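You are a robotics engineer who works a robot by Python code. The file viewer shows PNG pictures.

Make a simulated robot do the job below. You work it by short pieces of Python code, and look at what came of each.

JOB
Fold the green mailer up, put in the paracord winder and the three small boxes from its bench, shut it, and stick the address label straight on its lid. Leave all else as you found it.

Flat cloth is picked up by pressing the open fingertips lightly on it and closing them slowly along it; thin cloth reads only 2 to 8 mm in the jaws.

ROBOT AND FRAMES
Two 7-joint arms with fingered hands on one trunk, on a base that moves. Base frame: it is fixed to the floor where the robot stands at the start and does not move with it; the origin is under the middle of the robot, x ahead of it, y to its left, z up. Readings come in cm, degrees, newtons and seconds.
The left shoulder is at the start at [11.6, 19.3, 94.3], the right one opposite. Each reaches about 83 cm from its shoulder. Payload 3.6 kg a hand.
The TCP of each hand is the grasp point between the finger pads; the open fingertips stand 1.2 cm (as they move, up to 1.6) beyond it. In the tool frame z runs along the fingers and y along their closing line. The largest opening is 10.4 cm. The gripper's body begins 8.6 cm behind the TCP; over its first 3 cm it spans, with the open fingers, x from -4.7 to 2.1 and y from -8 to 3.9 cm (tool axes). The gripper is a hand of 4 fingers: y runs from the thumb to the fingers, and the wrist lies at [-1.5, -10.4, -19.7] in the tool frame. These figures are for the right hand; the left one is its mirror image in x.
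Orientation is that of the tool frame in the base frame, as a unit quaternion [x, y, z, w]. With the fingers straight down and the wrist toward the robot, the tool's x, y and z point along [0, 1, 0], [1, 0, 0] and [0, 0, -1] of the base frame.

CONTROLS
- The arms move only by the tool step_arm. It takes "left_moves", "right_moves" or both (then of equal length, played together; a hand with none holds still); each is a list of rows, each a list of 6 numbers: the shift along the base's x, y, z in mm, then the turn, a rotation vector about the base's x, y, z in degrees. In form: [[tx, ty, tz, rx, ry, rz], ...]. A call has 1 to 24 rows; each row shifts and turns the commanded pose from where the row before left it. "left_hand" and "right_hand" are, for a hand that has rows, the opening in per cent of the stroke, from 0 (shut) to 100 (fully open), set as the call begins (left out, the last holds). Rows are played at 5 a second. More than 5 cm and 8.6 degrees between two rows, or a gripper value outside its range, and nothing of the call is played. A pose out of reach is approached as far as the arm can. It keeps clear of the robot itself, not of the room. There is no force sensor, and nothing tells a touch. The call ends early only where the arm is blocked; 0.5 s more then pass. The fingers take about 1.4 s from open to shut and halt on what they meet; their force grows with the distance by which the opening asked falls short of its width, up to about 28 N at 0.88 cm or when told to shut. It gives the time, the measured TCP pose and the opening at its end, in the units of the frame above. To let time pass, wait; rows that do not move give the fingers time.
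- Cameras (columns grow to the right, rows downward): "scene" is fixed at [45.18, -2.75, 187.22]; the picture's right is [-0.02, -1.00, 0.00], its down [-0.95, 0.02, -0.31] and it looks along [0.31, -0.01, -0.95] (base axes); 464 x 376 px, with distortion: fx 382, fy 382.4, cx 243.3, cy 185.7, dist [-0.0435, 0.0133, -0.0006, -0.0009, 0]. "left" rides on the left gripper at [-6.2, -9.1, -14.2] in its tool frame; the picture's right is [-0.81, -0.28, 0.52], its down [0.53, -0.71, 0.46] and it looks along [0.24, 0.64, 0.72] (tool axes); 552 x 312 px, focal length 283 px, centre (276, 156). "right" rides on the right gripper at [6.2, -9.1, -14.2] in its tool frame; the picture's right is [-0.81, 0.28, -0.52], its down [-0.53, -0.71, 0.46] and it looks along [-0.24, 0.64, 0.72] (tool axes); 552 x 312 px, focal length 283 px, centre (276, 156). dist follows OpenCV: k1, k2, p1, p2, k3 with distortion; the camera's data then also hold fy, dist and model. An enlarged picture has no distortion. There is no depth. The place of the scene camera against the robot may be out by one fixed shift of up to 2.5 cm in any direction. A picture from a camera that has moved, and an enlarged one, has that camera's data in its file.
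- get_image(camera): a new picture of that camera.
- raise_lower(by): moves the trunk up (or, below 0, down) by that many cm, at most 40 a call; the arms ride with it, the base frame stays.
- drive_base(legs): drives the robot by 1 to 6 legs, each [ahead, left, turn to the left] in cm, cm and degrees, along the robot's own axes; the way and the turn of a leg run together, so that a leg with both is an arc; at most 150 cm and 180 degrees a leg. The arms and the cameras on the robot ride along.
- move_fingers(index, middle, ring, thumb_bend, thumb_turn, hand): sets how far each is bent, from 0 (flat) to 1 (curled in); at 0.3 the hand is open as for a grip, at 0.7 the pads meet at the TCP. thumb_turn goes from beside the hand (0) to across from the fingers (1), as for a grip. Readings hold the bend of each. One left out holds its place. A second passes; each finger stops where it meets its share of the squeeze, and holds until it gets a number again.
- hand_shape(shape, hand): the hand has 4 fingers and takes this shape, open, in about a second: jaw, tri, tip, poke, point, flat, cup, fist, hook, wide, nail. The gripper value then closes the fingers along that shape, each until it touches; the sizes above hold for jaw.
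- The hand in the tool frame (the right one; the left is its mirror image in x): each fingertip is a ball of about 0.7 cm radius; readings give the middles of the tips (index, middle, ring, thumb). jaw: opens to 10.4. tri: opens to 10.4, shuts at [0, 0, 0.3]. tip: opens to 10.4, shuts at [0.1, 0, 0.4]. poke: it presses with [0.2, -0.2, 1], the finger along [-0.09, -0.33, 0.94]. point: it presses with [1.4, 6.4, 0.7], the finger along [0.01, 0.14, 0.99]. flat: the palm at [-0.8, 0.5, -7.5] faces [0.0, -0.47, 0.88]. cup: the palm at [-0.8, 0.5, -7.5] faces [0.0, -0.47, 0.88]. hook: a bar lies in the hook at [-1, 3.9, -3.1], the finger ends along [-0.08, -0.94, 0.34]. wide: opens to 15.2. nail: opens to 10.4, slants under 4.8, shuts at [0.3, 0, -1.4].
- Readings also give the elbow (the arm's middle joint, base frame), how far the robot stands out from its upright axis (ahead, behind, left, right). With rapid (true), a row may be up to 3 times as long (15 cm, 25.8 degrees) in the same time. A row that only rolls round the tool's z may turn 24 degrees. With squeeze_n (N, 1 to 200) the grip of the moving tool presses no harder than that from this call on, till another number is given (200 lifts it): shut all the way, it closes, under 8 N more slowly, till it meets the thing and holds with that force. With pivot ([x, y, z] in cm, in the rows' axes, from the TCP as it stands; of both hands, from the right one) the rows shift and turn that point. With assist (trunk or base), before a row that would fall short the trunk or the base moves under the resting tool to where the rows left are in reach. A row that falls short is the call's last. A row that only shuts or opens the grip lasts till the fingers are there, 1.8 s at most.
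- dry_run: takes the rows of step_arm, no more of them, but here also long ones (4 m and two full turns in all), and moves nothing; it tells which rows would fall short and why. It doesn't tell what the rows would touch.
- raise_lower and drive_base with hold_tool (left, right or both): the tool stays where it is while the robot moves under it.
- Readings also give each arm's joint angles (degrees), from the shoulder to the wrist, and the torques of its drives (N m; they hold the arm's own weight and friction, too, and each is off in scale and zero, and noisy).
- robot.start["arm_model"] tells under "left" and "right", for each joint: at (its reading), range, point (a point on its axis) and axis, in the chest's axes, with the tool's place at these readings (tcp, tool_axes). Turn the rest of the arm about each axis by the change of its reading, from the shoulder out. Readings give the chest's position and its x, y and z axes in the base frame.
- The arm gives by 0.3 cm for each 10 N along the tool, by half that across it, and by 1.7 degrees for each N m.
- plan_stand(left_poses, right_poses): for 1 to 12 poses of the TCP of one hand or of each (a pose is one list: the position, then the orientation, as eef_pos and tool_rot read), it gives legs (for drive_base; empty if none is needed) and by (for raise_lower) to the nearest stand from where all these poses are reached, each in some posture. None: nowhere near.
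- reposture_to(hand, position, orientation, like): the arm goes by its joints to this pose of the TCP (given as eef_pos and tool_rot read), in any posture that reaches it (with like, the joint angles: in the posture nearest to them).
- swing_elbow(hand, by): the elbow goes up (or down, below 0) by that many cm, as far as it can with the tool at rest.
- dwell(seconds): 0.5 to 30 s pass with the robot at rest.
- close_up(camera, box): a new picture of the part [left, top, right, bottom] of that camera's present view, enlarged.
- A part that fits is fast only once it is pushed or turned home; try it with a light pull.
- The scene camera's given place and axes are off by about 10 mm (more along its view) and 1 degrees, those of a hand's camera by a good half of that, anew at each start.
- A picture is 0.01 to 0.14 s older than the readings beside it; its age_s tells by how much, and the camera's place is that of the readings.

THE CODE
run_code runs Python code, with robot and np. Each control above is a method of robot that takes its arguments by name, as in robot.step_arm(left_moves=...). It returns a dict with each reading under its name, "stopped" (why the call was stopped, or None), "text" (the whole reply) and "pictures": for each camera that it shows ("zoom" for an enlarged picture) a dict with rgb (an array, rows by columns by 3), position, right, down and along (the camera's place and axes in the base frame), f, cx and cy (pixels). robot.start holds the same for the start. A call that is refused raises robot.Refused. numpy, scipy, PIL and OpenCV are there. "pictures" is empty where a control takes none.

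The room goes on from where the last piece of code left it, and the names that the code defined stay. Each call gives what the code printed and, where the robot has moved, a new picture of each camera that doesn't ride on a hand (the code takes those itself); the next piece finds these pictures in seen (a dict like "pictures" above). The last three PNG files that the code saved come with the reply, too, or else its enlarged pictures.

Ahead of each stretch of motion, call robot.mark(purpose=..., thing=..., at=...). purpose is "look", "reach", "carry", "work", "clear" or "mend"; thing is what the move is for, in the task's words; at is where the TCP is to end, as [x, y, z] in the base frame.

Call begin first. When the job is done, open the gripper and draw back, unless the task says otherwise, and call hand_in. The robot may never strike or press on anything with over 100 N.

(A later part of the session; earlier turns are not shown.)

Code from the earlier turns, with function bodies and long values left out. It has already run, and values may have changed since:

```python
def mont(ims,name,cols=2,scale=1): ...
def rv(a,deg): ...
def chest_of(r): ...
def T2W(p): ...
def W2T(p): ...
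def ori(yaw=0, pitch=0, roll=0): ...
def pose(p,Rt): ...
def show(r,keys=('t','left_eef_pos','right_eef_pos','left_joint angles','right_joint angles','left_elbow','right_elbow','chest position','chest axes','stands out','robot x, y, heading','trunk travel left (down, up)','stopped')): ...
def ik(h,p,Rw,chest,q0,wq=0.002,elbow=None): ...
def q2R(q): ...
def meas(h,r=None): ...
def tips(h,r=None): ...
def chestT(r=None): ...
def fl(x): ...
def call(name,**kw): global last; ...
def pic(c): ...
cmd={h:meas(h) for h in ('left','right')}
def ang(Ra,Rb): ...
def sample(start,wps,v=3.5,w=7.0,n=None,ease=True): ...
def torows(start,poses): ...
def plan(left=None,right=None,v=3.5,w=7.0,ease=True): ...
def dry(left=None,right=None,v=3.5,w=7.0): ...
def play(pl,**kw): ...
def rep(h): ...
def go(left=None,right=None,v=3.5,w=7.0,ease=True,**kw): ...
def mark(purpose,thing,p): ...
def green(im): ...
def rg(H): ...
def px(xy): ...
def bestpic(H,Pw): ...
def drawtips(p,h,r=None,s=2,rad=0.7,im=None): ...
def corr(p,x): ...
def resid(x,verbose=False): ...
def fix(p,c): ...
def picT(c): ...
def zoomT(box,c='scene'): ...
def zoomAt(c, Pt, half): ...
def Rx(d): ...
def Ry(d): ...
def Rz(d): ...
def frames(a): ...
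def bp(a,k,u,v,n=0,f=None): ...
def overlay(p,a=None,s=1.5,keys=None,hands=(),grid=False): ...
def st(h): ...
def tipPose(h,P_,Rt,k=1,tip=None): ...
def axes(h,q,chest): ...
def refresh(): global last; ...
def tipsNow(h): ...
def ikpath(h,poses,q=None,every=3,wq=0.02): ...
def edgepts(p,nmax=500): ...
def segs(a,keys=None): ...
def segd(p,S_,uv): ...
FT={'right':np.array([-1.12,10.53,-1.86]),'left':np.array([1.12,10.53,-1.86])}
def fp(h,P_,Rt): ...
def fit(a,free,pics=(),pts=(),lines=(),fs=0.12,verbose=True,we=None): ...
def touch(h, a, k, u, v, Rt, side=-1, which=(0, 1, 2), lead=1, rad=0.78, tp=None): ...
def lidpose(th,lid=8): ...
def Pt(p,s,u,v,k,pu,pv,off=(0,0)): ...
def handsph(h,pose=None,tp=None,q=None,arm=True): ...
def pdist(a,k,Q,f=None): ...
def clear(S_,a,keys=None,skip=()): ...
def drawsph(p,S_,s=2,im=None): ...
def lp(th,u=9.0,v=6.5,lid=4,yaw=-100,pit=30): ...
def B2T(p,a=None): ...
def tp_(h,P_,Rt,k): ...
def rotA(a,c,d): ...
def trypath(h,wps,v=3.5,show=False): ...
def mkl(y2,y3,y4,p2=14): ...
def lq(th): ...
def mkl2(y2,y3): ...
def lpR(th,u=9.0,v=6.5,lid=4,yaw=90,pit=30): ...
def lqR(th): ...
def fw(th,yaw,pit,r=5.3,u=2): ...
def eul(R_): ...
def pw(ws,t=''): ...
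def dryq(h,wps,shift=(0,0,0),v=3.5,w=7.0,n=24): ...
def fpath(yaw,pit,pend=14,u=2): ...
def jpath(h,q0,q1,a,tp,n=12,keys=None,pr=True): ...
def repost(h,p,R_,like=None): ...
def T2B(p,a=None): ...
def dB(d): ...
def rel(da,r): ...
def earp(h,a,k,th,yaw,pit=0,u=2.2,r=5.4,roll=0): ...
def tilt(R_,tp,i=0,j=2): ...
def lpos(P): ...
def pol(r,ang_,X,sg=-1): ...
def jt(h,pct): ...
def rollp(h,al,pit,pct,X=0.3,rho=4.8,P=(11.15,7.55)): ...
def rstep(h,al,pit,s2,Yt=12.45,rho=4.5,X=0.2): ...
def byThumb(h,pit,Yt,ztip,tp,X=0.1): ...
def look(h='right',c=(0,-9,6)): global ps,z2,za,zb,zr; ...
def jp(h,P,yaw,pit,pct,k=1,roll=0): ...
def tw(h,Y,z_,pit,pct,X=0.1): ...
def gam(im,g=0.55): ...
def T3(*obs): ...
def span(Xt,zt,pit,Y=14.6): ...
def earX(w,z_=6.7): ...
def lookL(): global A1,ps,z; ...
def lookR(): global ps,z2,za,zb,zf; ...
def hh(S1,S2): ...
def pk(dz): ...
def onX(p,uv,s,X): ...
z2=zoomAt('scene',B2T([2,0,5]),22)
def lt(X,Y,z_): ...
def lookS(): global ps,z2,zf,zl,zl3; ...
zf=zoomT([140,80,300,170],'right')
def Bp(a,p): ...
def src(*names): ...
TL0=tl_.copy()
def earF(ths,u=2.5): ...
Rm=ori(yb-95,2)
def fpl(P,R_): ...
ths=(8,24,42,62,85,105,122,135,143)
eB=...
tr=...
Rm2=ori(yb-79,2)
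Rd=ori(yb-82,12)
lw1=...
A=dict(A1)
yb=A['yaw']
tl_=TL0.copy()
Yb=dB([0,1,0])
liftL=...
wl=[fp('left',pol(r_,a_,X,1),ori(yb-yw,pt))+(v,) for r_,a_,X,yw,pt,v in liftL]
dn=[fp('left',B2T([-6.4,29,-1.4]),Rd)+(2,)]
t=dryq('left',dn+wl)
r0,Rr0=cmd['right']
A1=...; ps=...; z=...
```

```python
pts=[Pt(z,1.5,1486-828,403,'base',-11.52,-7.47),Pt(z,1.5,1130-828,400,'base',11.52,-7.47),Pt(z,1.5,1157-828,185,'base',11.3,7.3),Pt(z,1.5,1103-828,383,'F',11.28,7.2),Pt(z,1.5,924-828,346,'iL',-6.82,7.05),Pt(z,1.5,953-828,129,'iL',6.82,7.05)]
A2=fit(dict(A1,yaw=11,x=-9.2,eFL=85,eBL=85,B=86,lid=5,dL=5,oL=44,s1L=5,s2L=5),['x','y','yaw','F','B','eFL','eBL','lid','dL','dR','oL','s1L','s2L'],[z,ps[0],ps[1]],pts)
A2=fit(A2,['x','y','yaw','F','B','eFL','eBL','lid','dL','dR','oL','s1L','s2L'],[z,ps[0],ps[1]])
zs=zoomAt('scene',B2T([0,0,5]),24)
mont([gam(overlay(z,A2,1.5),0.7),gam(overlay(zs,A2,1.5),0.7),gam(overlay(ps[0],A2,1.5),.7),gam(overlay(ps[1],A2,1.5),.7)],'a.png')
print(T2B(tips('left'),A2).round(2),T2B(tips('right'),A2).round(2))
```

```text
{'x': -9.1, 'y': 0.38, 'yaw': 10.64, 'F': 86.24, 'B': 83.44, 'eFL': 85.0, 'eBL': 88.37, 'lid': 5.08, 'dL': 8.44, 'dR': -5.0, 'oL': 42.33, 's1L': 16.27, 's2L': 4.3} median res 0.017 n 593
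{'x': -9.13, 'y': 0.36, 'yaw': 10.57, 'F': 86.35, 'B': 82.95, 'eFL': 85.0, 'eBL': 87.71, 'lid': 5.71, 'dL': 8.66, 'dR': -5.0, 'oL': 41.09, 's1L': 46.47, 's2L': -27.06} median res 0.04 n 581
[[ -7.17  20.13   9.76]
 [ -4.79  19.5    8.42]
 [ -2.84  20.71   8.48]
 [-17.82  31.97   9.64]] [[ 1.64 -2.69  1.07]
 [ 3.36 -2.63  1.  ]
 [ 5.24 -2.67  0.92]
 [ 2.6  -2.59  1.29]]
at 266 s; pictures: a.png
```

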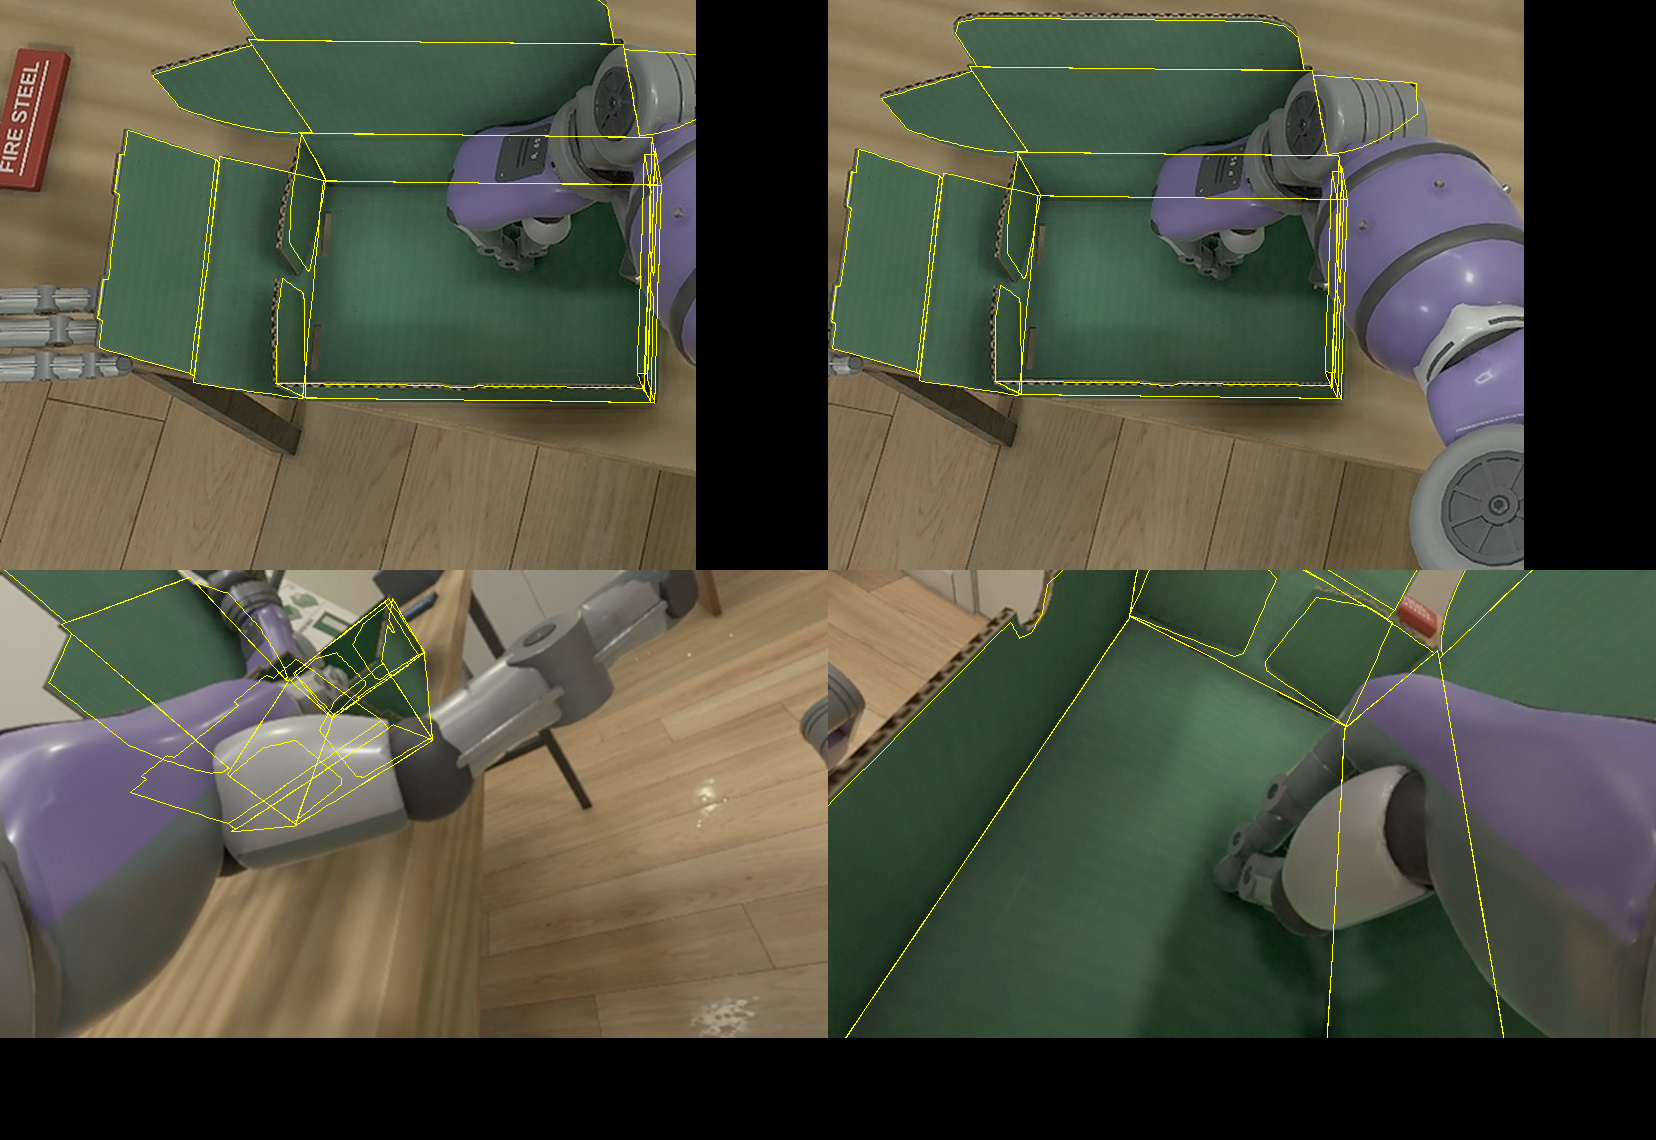

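```python
A=dict(A2,s1L=8,s2L=9,oL=42)
za=zoomAt('scene',B2T([-5,-10.5,4]),4.5); zl=zoomAt('left',B2T([-3,-11,4]),9); zb=zoomAt('scene',B2T([0,11.5,4]),10); zr=zoomAt('right',B2T([0,11.5,3]),11)
mont([gam(overlay(za,None,1.5)),gam(overlay(zl,None,1.5)),gam(overlay(zb,None,1.5)),gam(overlay(zr,None,1.5))],'a.png')
```

```text
at 266 s; pictures: a.png
```

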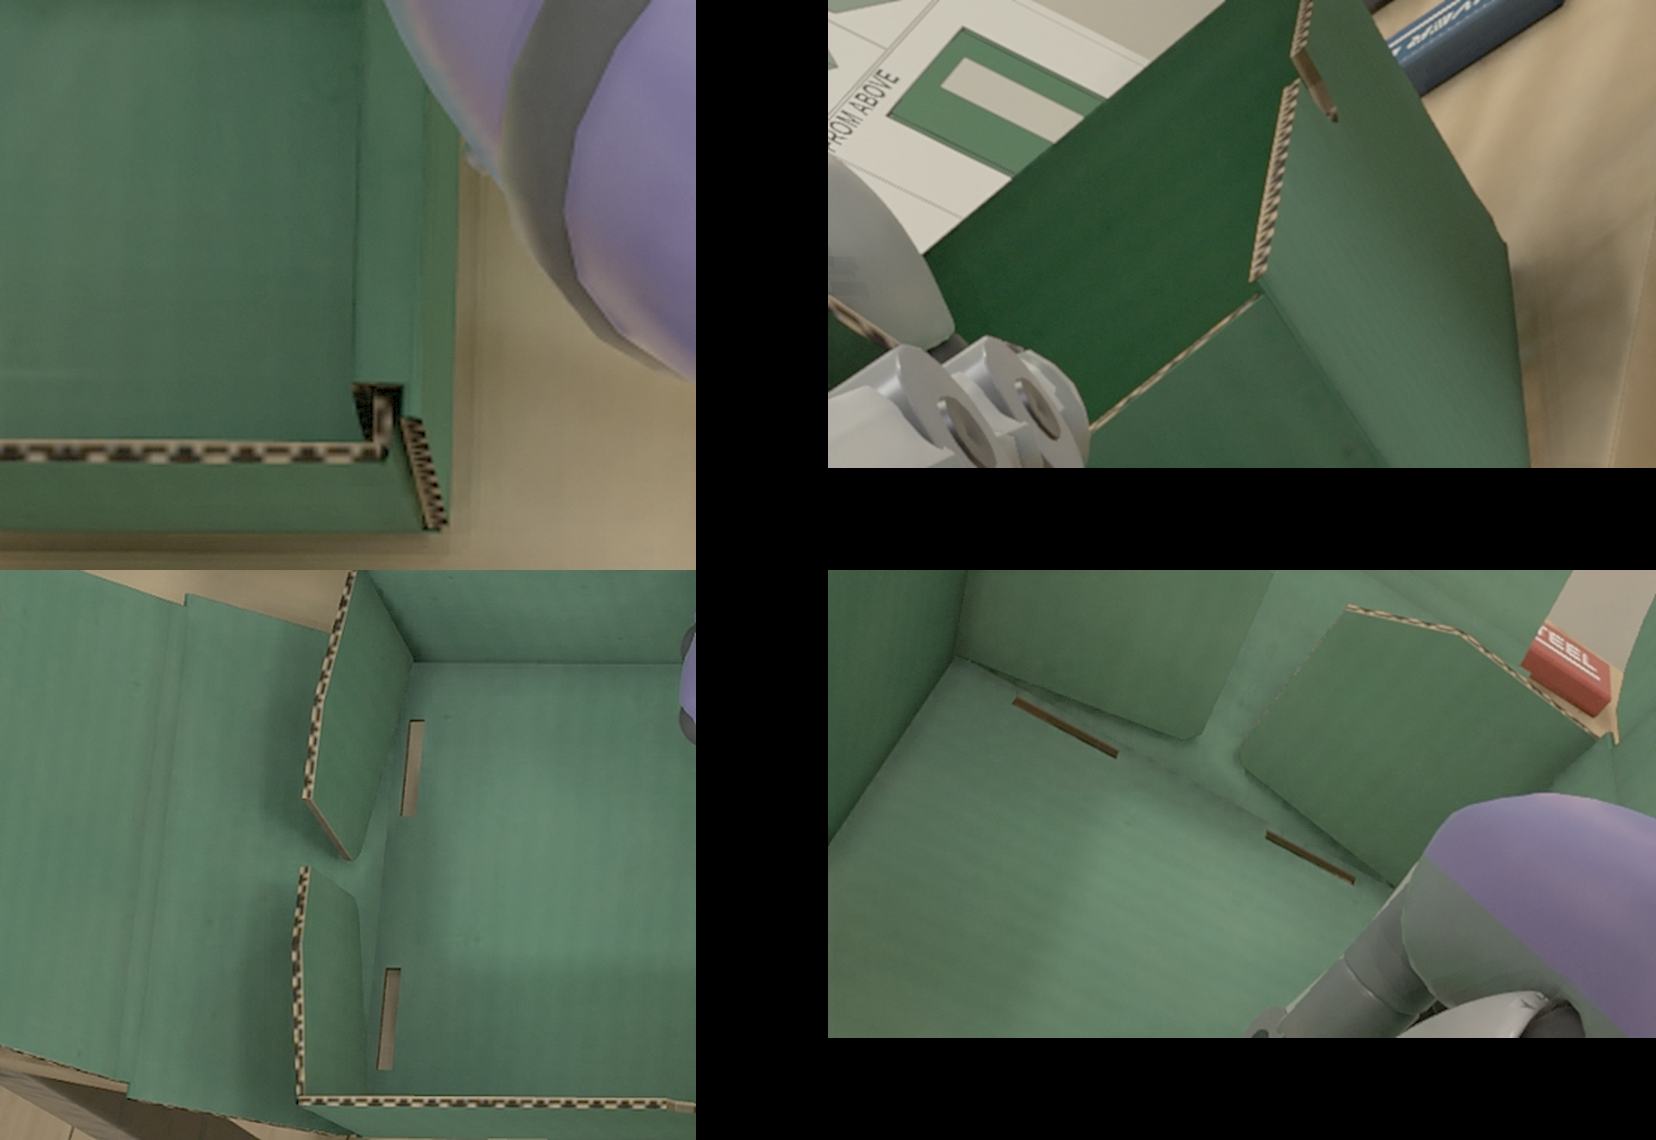

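```python
yb=A['yaw']
wl=[fp('left',pol(r_,a_,X,1),ori(yb-yw,pt))+(v,) for r_,a_,X,yw,pt,v in ((12,52,-3.2,86,20,2.0),(12,64,-1.5,89,23,2.2),(12,78,-0.8,90,26,2.0))]
t=dryq('left',wl); print(t)
if t.startswith('every'):
    mark('work','green mailer: left side wall up',wl[-1][0])
    r=go(left=wl); rep('right')
    z0=zoomAt('scene',B2T([0,8,5]),20)
    mark('work','green mailer: roll left inner wall',cmd['left'][0])
    r=call('hand_shape',hand='left',shape='jaw'); st('left'); rep('right')
    ps=[picT(c) for c in ('left','right')]
    z=zoomAt('scene',B2T([0,6,5]),22)
    A1=fit(dict(A,oL=62,s1L=5,s2L=5,eFL=86,eBL=86),['x','y','yaw','F','B','eFL','eBL','lid','dL','oL','s2L'],[z,ps[0],ps[1]])
    mont([overlay(z,A1,1.5,hands=['left','right']),overlay(z0,None,1.5),overlay(ps[0],A1,1.5),overlay(ps[1],A1,1.5)],'a.png')
    print(T2B(tips('left'),A1).round(2))
```

```text
every row is in reach
left t 267.7 at [-15.07  22.43   5.41] err [ 0.1   0.14 -0.04] rot err [-0.1 -0.1 -0. ] w 14.25 q [109.1, 67.6, -110.6, 87.7, -14.9, 50.7, 72.9]
right t 267.7 at [-6.43 -1.99  1.15] err [0.27 0.2  0.53] rot err [ 0.1 -0.5 -0.2] w 0.0 q [110.5, 16.6, -108.5, 53.5, -44.4, 59.4, 107.9]
left bend [0.29, 0.3, 0.29, 0.31, 0.93] tips [[-0.56, 5.91, 0.24], [1.09, 5.92, 0.39], [2.69, 6.1, -0.09], [-0.65, -5.96, 0.15]] tq [8.75, 1.73, 9.8, 0.8, 0.74, 0.26, 0.04] 
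 tipsT [[-14.7, 17.03, 7.82], [-13.06, 17.26, 7.69], [-11.5, 17.6, 8.2], [-16.73, 27.54, 2.67]]
right t 268.6 at [-6.43 -1.99  1.15] err [0.27 0.2  0.53] rot err [ 0.1 -0.5 -0.2] w 0.0 q [110.5, 16.6, -108.5, 53.5, -44.4, 59.4, 107.9]
{'x': -9.08, 'y': 0.39, 'yaw': 9.74, 'F': 86.83, 'B': 83.6, 'eFL': 86.86, 'eBL': 92.09, 'lid': 4.01, 'dL': 7.61, 'oL': 58.7, 's2L': 8.16} median res 0.04 n 624
[[-2.72 17.35  7.82]
 [-1.07 17.3   7.69]
 [ 0.53 17.37  8.2 ]
 [-2.94 28.05  2.67]]
at 269 s; pictures: scene, a.png
```

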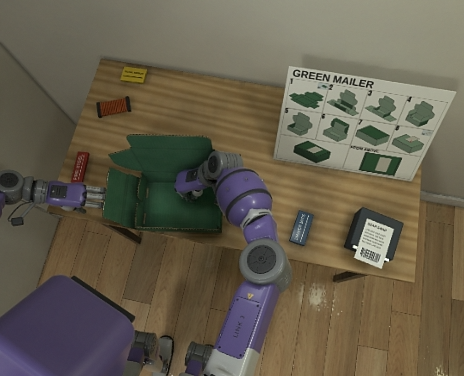

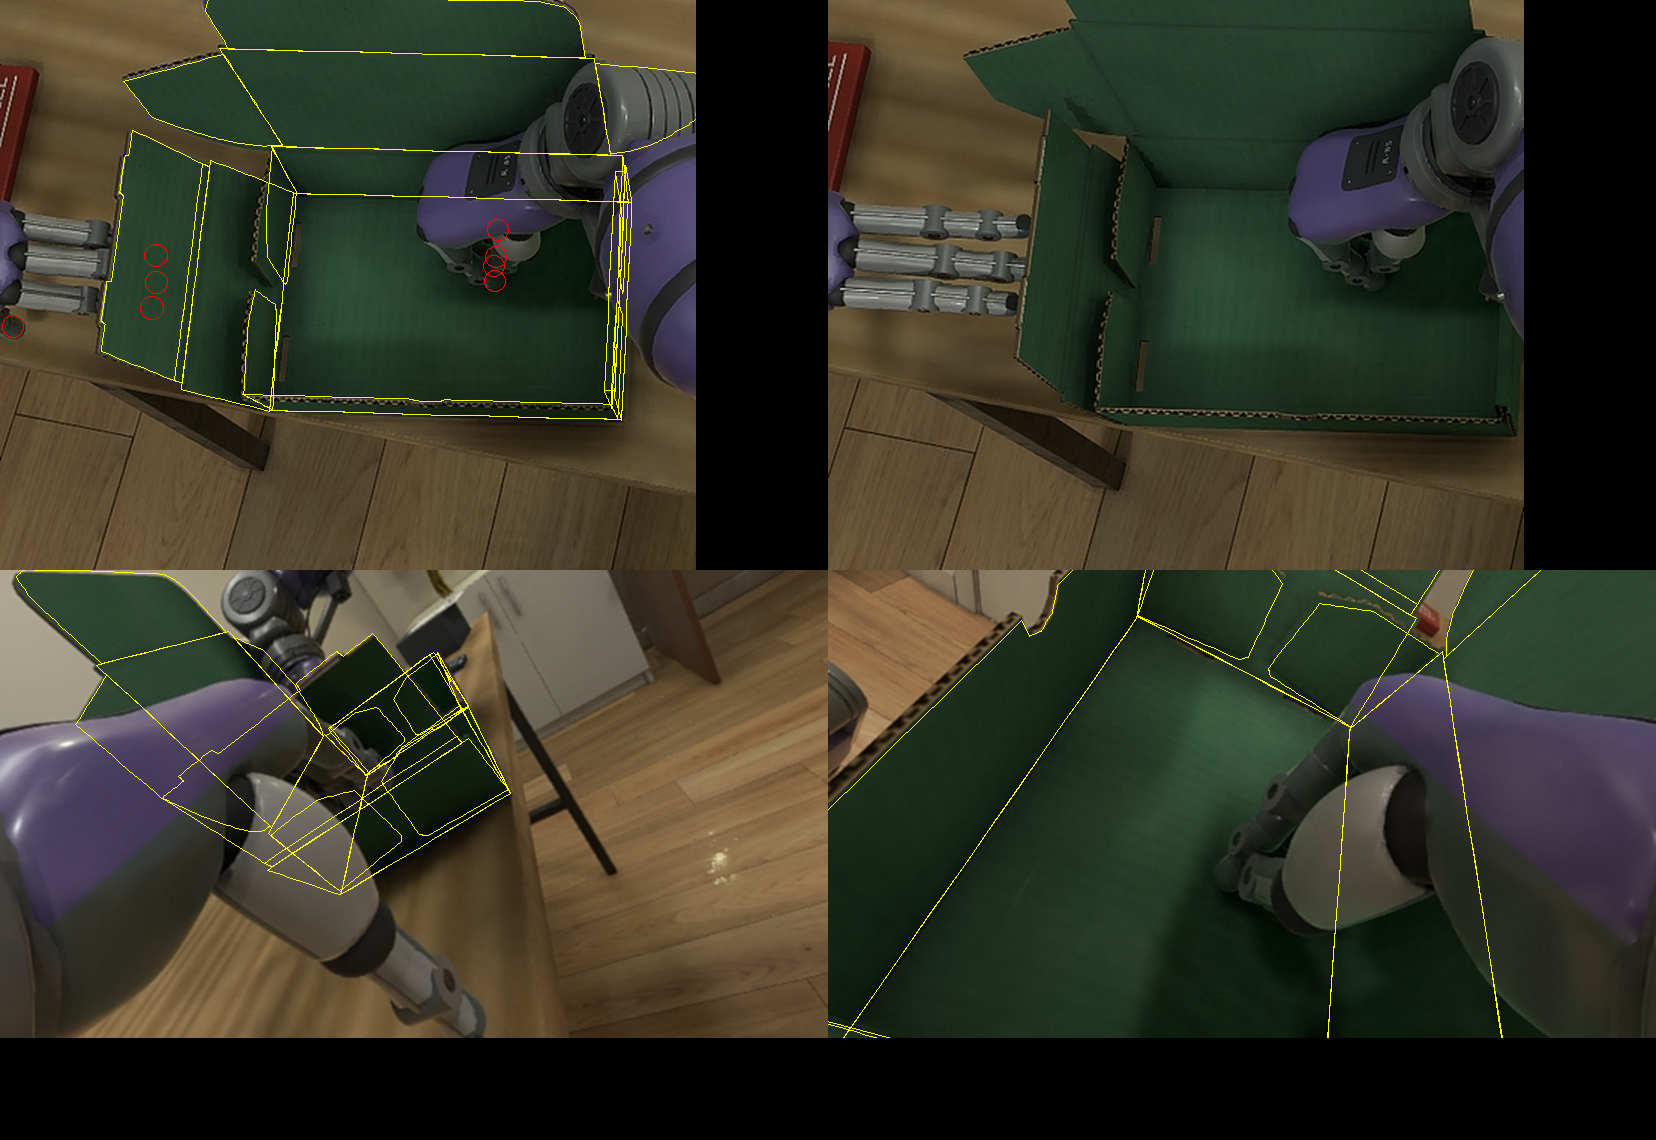

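```python
A=dict(A1); yb=A['yaw']
wps=[rollp('left',-14,32,52,X=-0.4)+(2.0,)]+[rollp('left',al,pt,52,X=0.0,P=(11.2,7.55))+(1.3,) for al,pt in ((0,32),(20,32),(40,30),(60,28),(76,26),(88,25))]
for w in wps: print(T2B(w[0]+jt('left',52)@w[1].T)[[1,3]].round(1).tolist(),clear(handsph('left',w[:2],jt('left',52),arm=False),A,keys=['F','lid','dL','eFL','eBL'])[:1],hh(handsph('left',w[:2],jt('left',52),arm=False),handsph('right',arm=False)))
t=dryq('left',wps); print(t)
if t.startswith('every'):
    mark('work','green mailer: roll left inner wall',wps[-1][0])
    r=go(left=wps,left_hand=52); st('left'); rep('right')
    ps=[picT(c) for c in ('left','right')]
    z=zoomAt('scene',B2T([0,5,5]),20)
    A1=fit(dict(A,oL=91,s1L=42,s2L=42,eFL=91,eBL=91),['x','y','yaw','F','B','lid','oL','s2L'],[z,ps[0],ps[1]])
    mont([gam(overlay(z,A1,1.5,hands=['left','right']),.7),gam(overlay(z,None,1.5),.7),gam(overlay(ps[0],A1,1.5),.7),gam(overlay(ps[1],None,1.5),.7)],'a.png')
    print(T2B(tips('left'),A1).round(2))
```

```text
[[-0.4, 13.1, 12.0], [-1.5, 19.0, 8.5]] [(4.7, 'eFL', 'f0')] (np.float64(11.9), 'f2', 'palm')
[[0.0, 12.0, 12.4], [-1.1, 17.9, 8.8]] [(4.5, 'dL', 'palm')] (np.float64(10.9), 'f2', 'palm')
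[[-0.0, 10.3, 12.3], [-1.1, 16.2, 8.8]] [(4.3, 'dL', 'palm')] (np.float64(9.2), 'f2', 'palm')
[[0.0, 8.7, 11.7], [-1.1, 14.8, 8.4]] [(3.1, 'eFL', 'thumb')] (np.float64(7.6), 'f2', 'palm')
[[-0.0, 7.4, 10.6], [-1.1, 13.6, 7.5]] [(1.7, 'eFL', 'thumb')] (np.float64(6.1), 'f2', 'palm')
[[-0.0, 6.7, 9.5], [-1.1, 13.0, 6.6]] [(0.7, 'eFL', 'thumb')] (np.float64(5.3), 'f2', 'palm')
[[-0.0, 6.4, 8.5], [-1.1, 12.8, 5.7]] [(0.4, 'eFL', 'thumb')] (np.float64(5.1), 'f2', 'palm')
every row is in reach
left t 271.6 at [-11.75   9.9    7.54] err [0.06 0.1  0.1 ] rot err [-0.3  0.   0. ] w 5.54 q [115.3, 53.5, -113.3, 93.6, -15.9, 34.5, 83.9]
left bend [0.49, 0.48, 0.49, 0.48, 1.0] tips [[-0.58, 3.36, 0.36], [1.12, 3.58, 0.41], [2.7, 3.5, -0.04], [-0.01, -3.53, 0.31]] tq [9.77, 0.26, 9.66, 0.39, 0.44, -0.1, -0.05] 
 tipsT [[-11.78, 6.66, 8.65], [-10.07, 6.73, 8.7], [-8.55, 7.26, 9.07], [-12.28, 12.91, 5.75]]
right t 271.6 at [-6.44 -1.99  1.15] err [0.26 0.2  0.53] rot err [ 0.1 -0.5 -0.2] w 0.0 q [110.9, 16.8, -108.6, 53.9, -44.4, 59.4, 108.2]
{'x': -9.14, 'y': 0.44, 'yaw': 9.62, 'F': 87.18, 'B': 84.19, 'lid': 2.83, 'oL': 90.31, 's2L': 48.19} median res 0.039 n 900
[[-1.56  6.57  8.65]
 [ 0.14  6.35  8.7 ]
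 [ 1.72  6.62  9.07]
 [-1.01 12.82  5.75]]
at 272 s; pictures: scene, a.png
```

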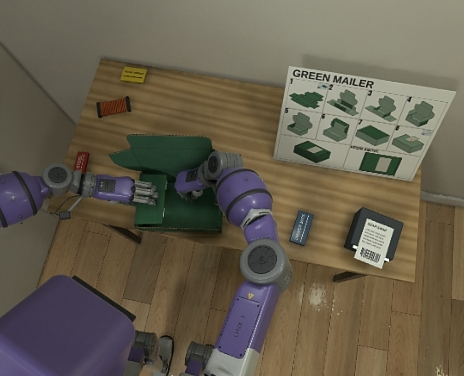

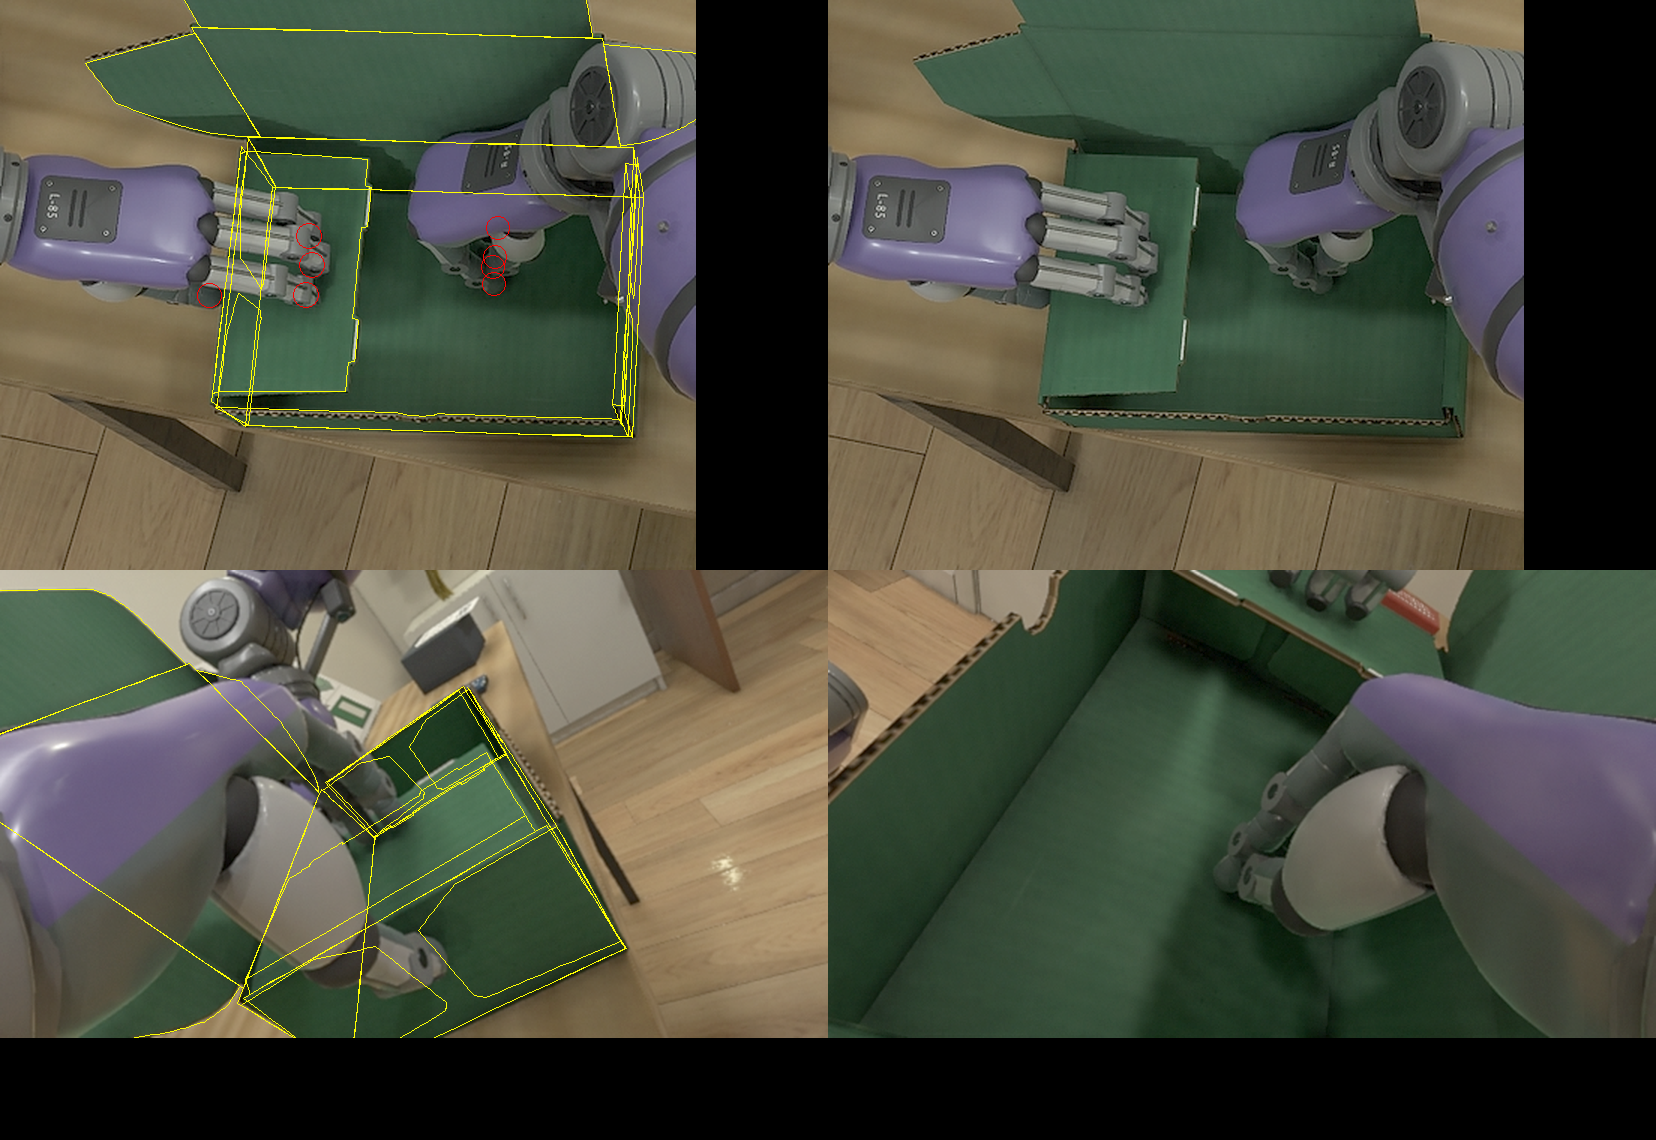

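```python
A=dict(A1); yb=A['yaw']
mark('work','green mailer: roll left inner wall down',B2T([0,11.2,3.4]))
r=go(left=[tw('left',6.36,7.0,25,50,X=0.1)+(0.8,)],left_hand=50,ease=False); print(T2B(tips('left')).round(2).tolist())
for al,pt,s2 in ((126,20,(10.98,7.7)),(142,13,(10.93,7.62)),(158,6,(10.9,7.55))):
    if meas('left')[0][2]-cmd['left'][0][2]>0.4: break
    w,pct=rstep('left',al,pt,s2,12.3,rho=4.5,X=0.1); print(pct)
    r=go(left=[w+(0.9,)],left_hand=pct,ease=False); print(T2B(tips('left')).round(2).tolist())
st('left'); rep('right')
def lookLs():
    global ps,za,zb,zf,z2,zr
    ps=[picT(c) for c in ('left','right')]
    za=zoomAt('scene',B2T([-5,10.5,5]),4.5); zb=zoomAt('scene',B2T([6,10.5,5]),4); zf=zoomAt('left',B2T([-6.5,11.2,7.4]),2.5); z2=zoomAt('scene',B2T([0,3,5]),20); zr=zoomAt('right',B2T([0,11,2.5]),9)
    mont([gam(overlay(za,None,1.3)),gam(overlay(zb,None,1.3)),gam(overlay(z2,None,1.3),0.75),gam(overlay(zf,None,1.1)),gam(overlay(zr,None,1.1)),gam(overlay(ps[0],None,1.1))],'a.png',cols=3)
lookLs()
```

```text
left t 272.5 at [-11.63   9.76   6.07] err [0.1  0.05 0.11] rot err [-0.4 -0.2  0.3] w 5.23 q [112.7, 52.7, -112.4, 92.1, -15.3, 34.3, 81.9]
[[-1.49, 6.45, 7.12], [0.17, 6.54, 7.22], [1.77, 6.54, 7.53], [-0.92, 12.66, 4.27]]
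41.1
left t 273.2 at [-11.73   9.92   5.2 ] err [0.02 0.05 0.09] rot err [-0.3 -0.1 -0.1] w 4.65 q [116.9, 50.4, -117.4, 92.4, -19.4, 32.4, 87.1]
[[-1.6, 6.75, 5.88], [0.08, 6.63, 5.93], [1.66, 7.16, 6.19], [-0.93, 12.39, 3.92]]
32.7
left t 274.2 at [-11.79  10.09   4.59] err [ 0.01 -0.06  0.17] rot err [-0.3 -0.  -0. ] w 3.78 q [123.6, 46.8, -125.1, 93.5, -24.1, 29.7, 95.0]
[[-1.57, 7.5, 4.79], [0.08, 7.32, 4.84], [1.74, 7.36, 5.21], [-1.01, 12.29, 3.86]]
22.6
left t 275.3 at [-11.78  10.76   3.92] err [0.09 0.2  0.03] rot err [0.  0.1 0.1] w 2.84 q [130.0, 42.0, -132.9, 94.3, -27.9, 27.6, 102.6]
[[-1.49, 8.81, 3.78], [0.23, 8.75, 3.86], [1.86, 8.48, 4.12], [-0.82, 12.27, 3.64]]
left bend [0.63, 0.62, 0.59, 0.6, 1.0] tips [[-0.62, 1.77, 0.33], [1.1, 1.84, 0.25], [2.73, 2.14, 0.02], [0.06, -1.68, 0.11]] tq [10.86, -3.83, 9.89, -0.22, 0.56, -0.4, 0.03] 
 tipsT [[-12.08, 8.88, 3.78], [-10.38, 9.11, 3.86], [-8.73, 9.12, 4.12], [-12.0, 12.4, 3.64]]
right t 275.3 at [-6.45 -1.99  1.14] err [0.25 0.2  0.52] rot err [-0.  -0.5 -0.1] w 0.0 q [110.9, 16.8, -108.6, 53.9, -44.4, 59.4, 108.2]
at 276 s; pictures: scene, a.png
```

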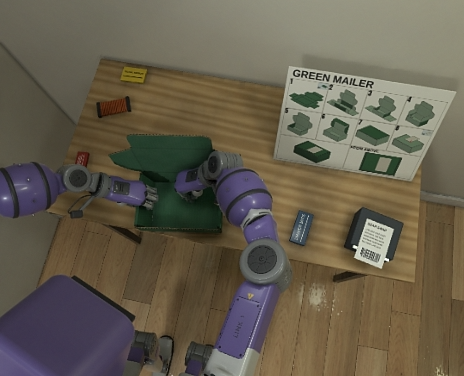

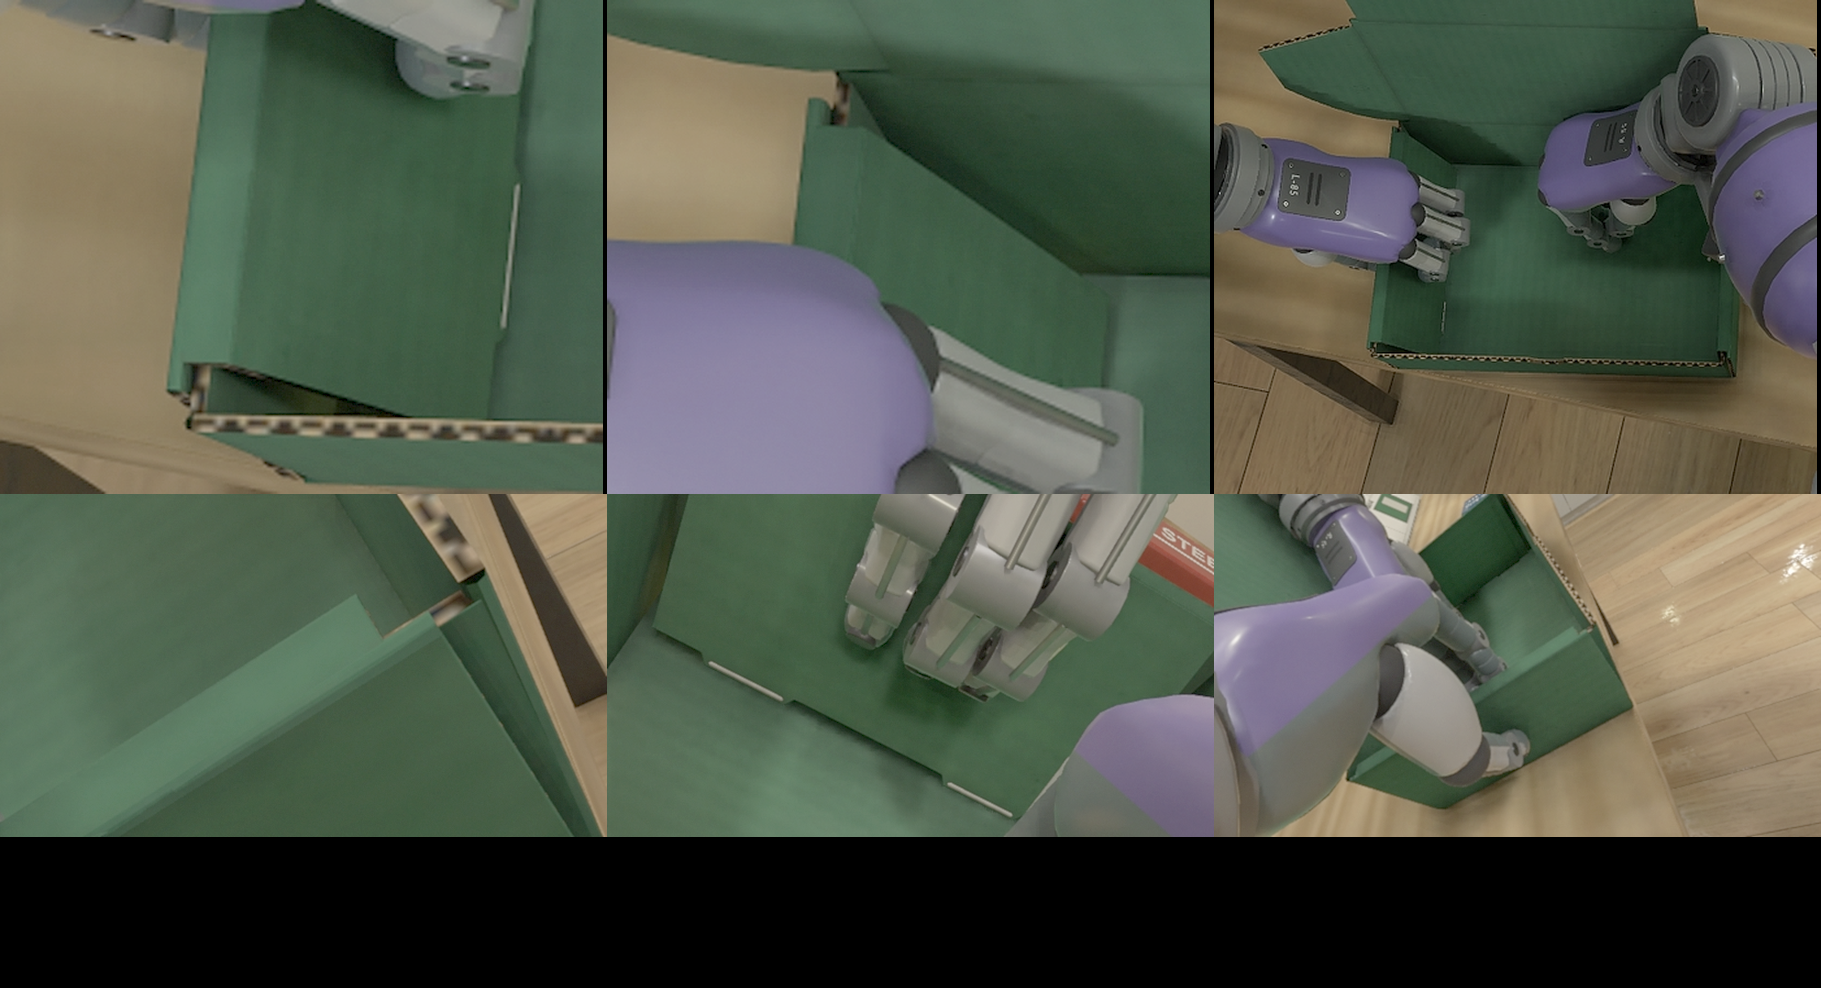

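```python
R90=ori(A['yaw']-90,1); Yb=dB([0,1,0])
mark('work','green mailer: left inner wall out against the ears',B2T([-1,11.15,3.5]))
r0,Rr0=cmd['right']
p1=B2T([-1.0,10.85,3.7]);p2=B2T([-1.0,11.15,3.55])
Rs_=[(r0+[0,0,0.25*min(1,(i+1)/5)]-dB([0.2,0,0])*min(1,(i+1)/5),rv(Yb,-13*min(1,(i+1)/5))@Rr0) for i in range(6)]
r=play({'left':[(p1,ori(A['yaw']-90,3)),(p2,R90),(p2,R90),(p2,R90),(p2,R90),(p2,R90)],'right':Rs_},left_hand=0,squeeze_n=12); st('left'); print(T2B(tips('left')).round(2).tolist())
print([l for l in r['text'].split('\n') if not l.startswith(('left','right','chest','t:','trunk','robot x','stands'))])
lookLs()
A1=fit(dict(A,oL=90,s1L=57,s2L=120,lid=10,B=86),['x','y','yaw','F','B','lid','dL'],[z2,ps[0],ps[1]])
```

```text
left t 277.4 at [-11.91  11.     3.85] err [ 0.08 -0.27  0.3 ] rot err [-0.3 -0.3  0.1] w 2.19 q [132.8, 39.3, -135.7, 94.8, -33.3, 27.3, 109.9]
right t 277.4 at [-6.88 -2.08  1.27] err [0.01 0.14 0.4 ] rot err [0.2 0.  0. ] w 0.0 q [113.7, 25.4, -111.3, 73.3, -52.4, 41.4, 111.1]
left bend [0.63, 0.63, 0.62, 0.63, 1.0] tips [[-0.61, 1.68, 0.34], [1.06, 1.67, 0.33], [2.71, 1.91, -0.07], [-0.04, -1.42, 0.31]] tq [9.01, -1.14, 4.19, -2.56, -0.41, -0.15, -0.16] 
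 tipsT [[-12.23, 9.24, 3.55], [-10.58, 9.53, 3.56], [-8.92, 9.58, 3.98], [-12.19, 12.39, 3.51]]
[[-1.57, 9.18, 3.55], [0.1, 9.2, 3.56], [1.75, 8.97, 3.98], [-1.01, 12.29, 3.51]]
[]
{'x': -9.15, 'y': 0.43, 'yaw': 9.49, 'F': 87.01, 'B': 86.61, 'lid': 7.53, 'dL': 5.33} median res 0.029 n 839
at 277 s; pictures: scene, a.png
```

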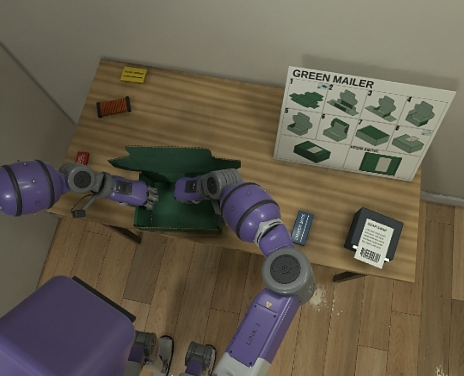

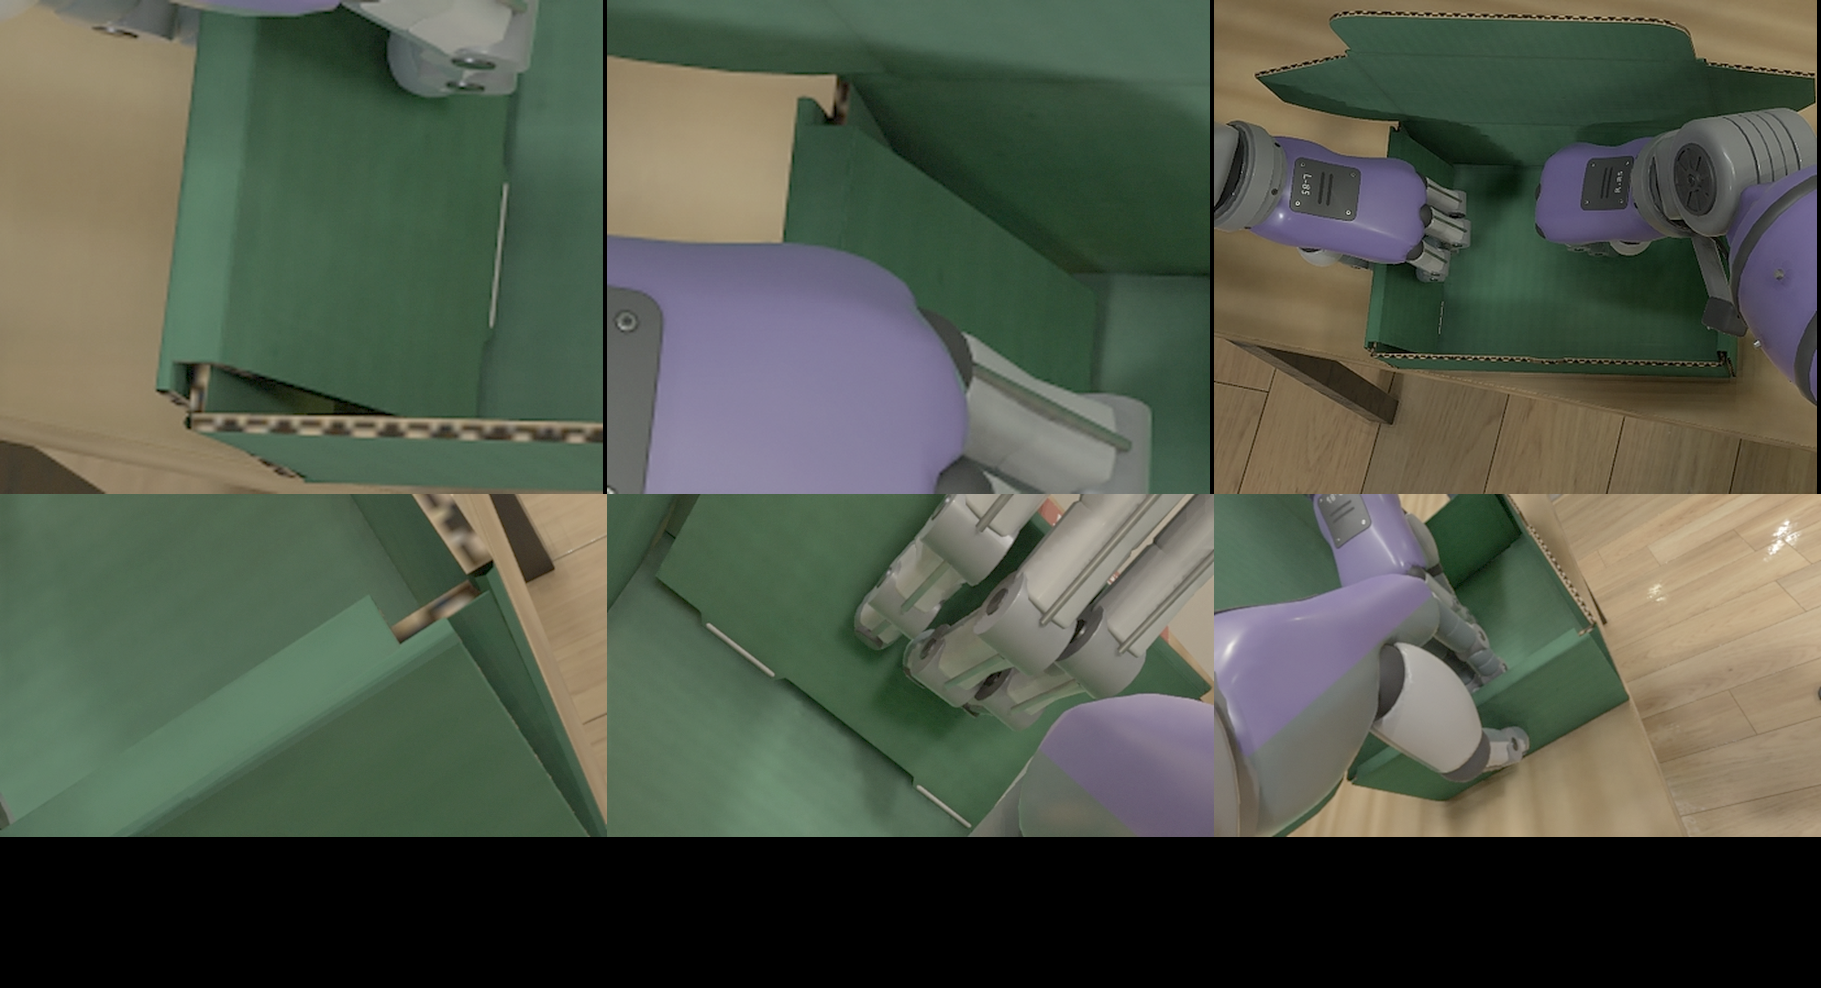

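```python
A=dict(A1)
zt=zoomAt('right',B2T([-3.9,9,0.5]),2.5); zt2=zoomAt('right',B2T([3.9,9,0.5]),2.5); zs1=zoomAt('scene',B2T([-6.5,10.6,7]),3.6); zf=zoomAt('left',B2T([-7,11.2,7.4]),2.0)
zs2=zoomAt('scene',B2T([-3.9,9,0.5]),3.8)
mont([gam(overlay(zs1,None,1.8)),gam(overlay(zs2,None,1.8)),gam(overlay(zf,None,1.5)),gam(overlay(zt,None,1.5))],'a.png')
for q in (zs1,zs2,zf,zt): print(q['rgb'].shape,T2B(q['position']).round(1))
```

```text
(380, 464, 3) [-27.4 -18.9 108.5]
(380, 464, 3) [-27.4 -18.9 108.5]
(312, 552, 3) [-7.8 20.6 18. ]
(312, 552, 3) [ -6.4 -11.1  14.6]
at 277 s; pictures: a.png
```

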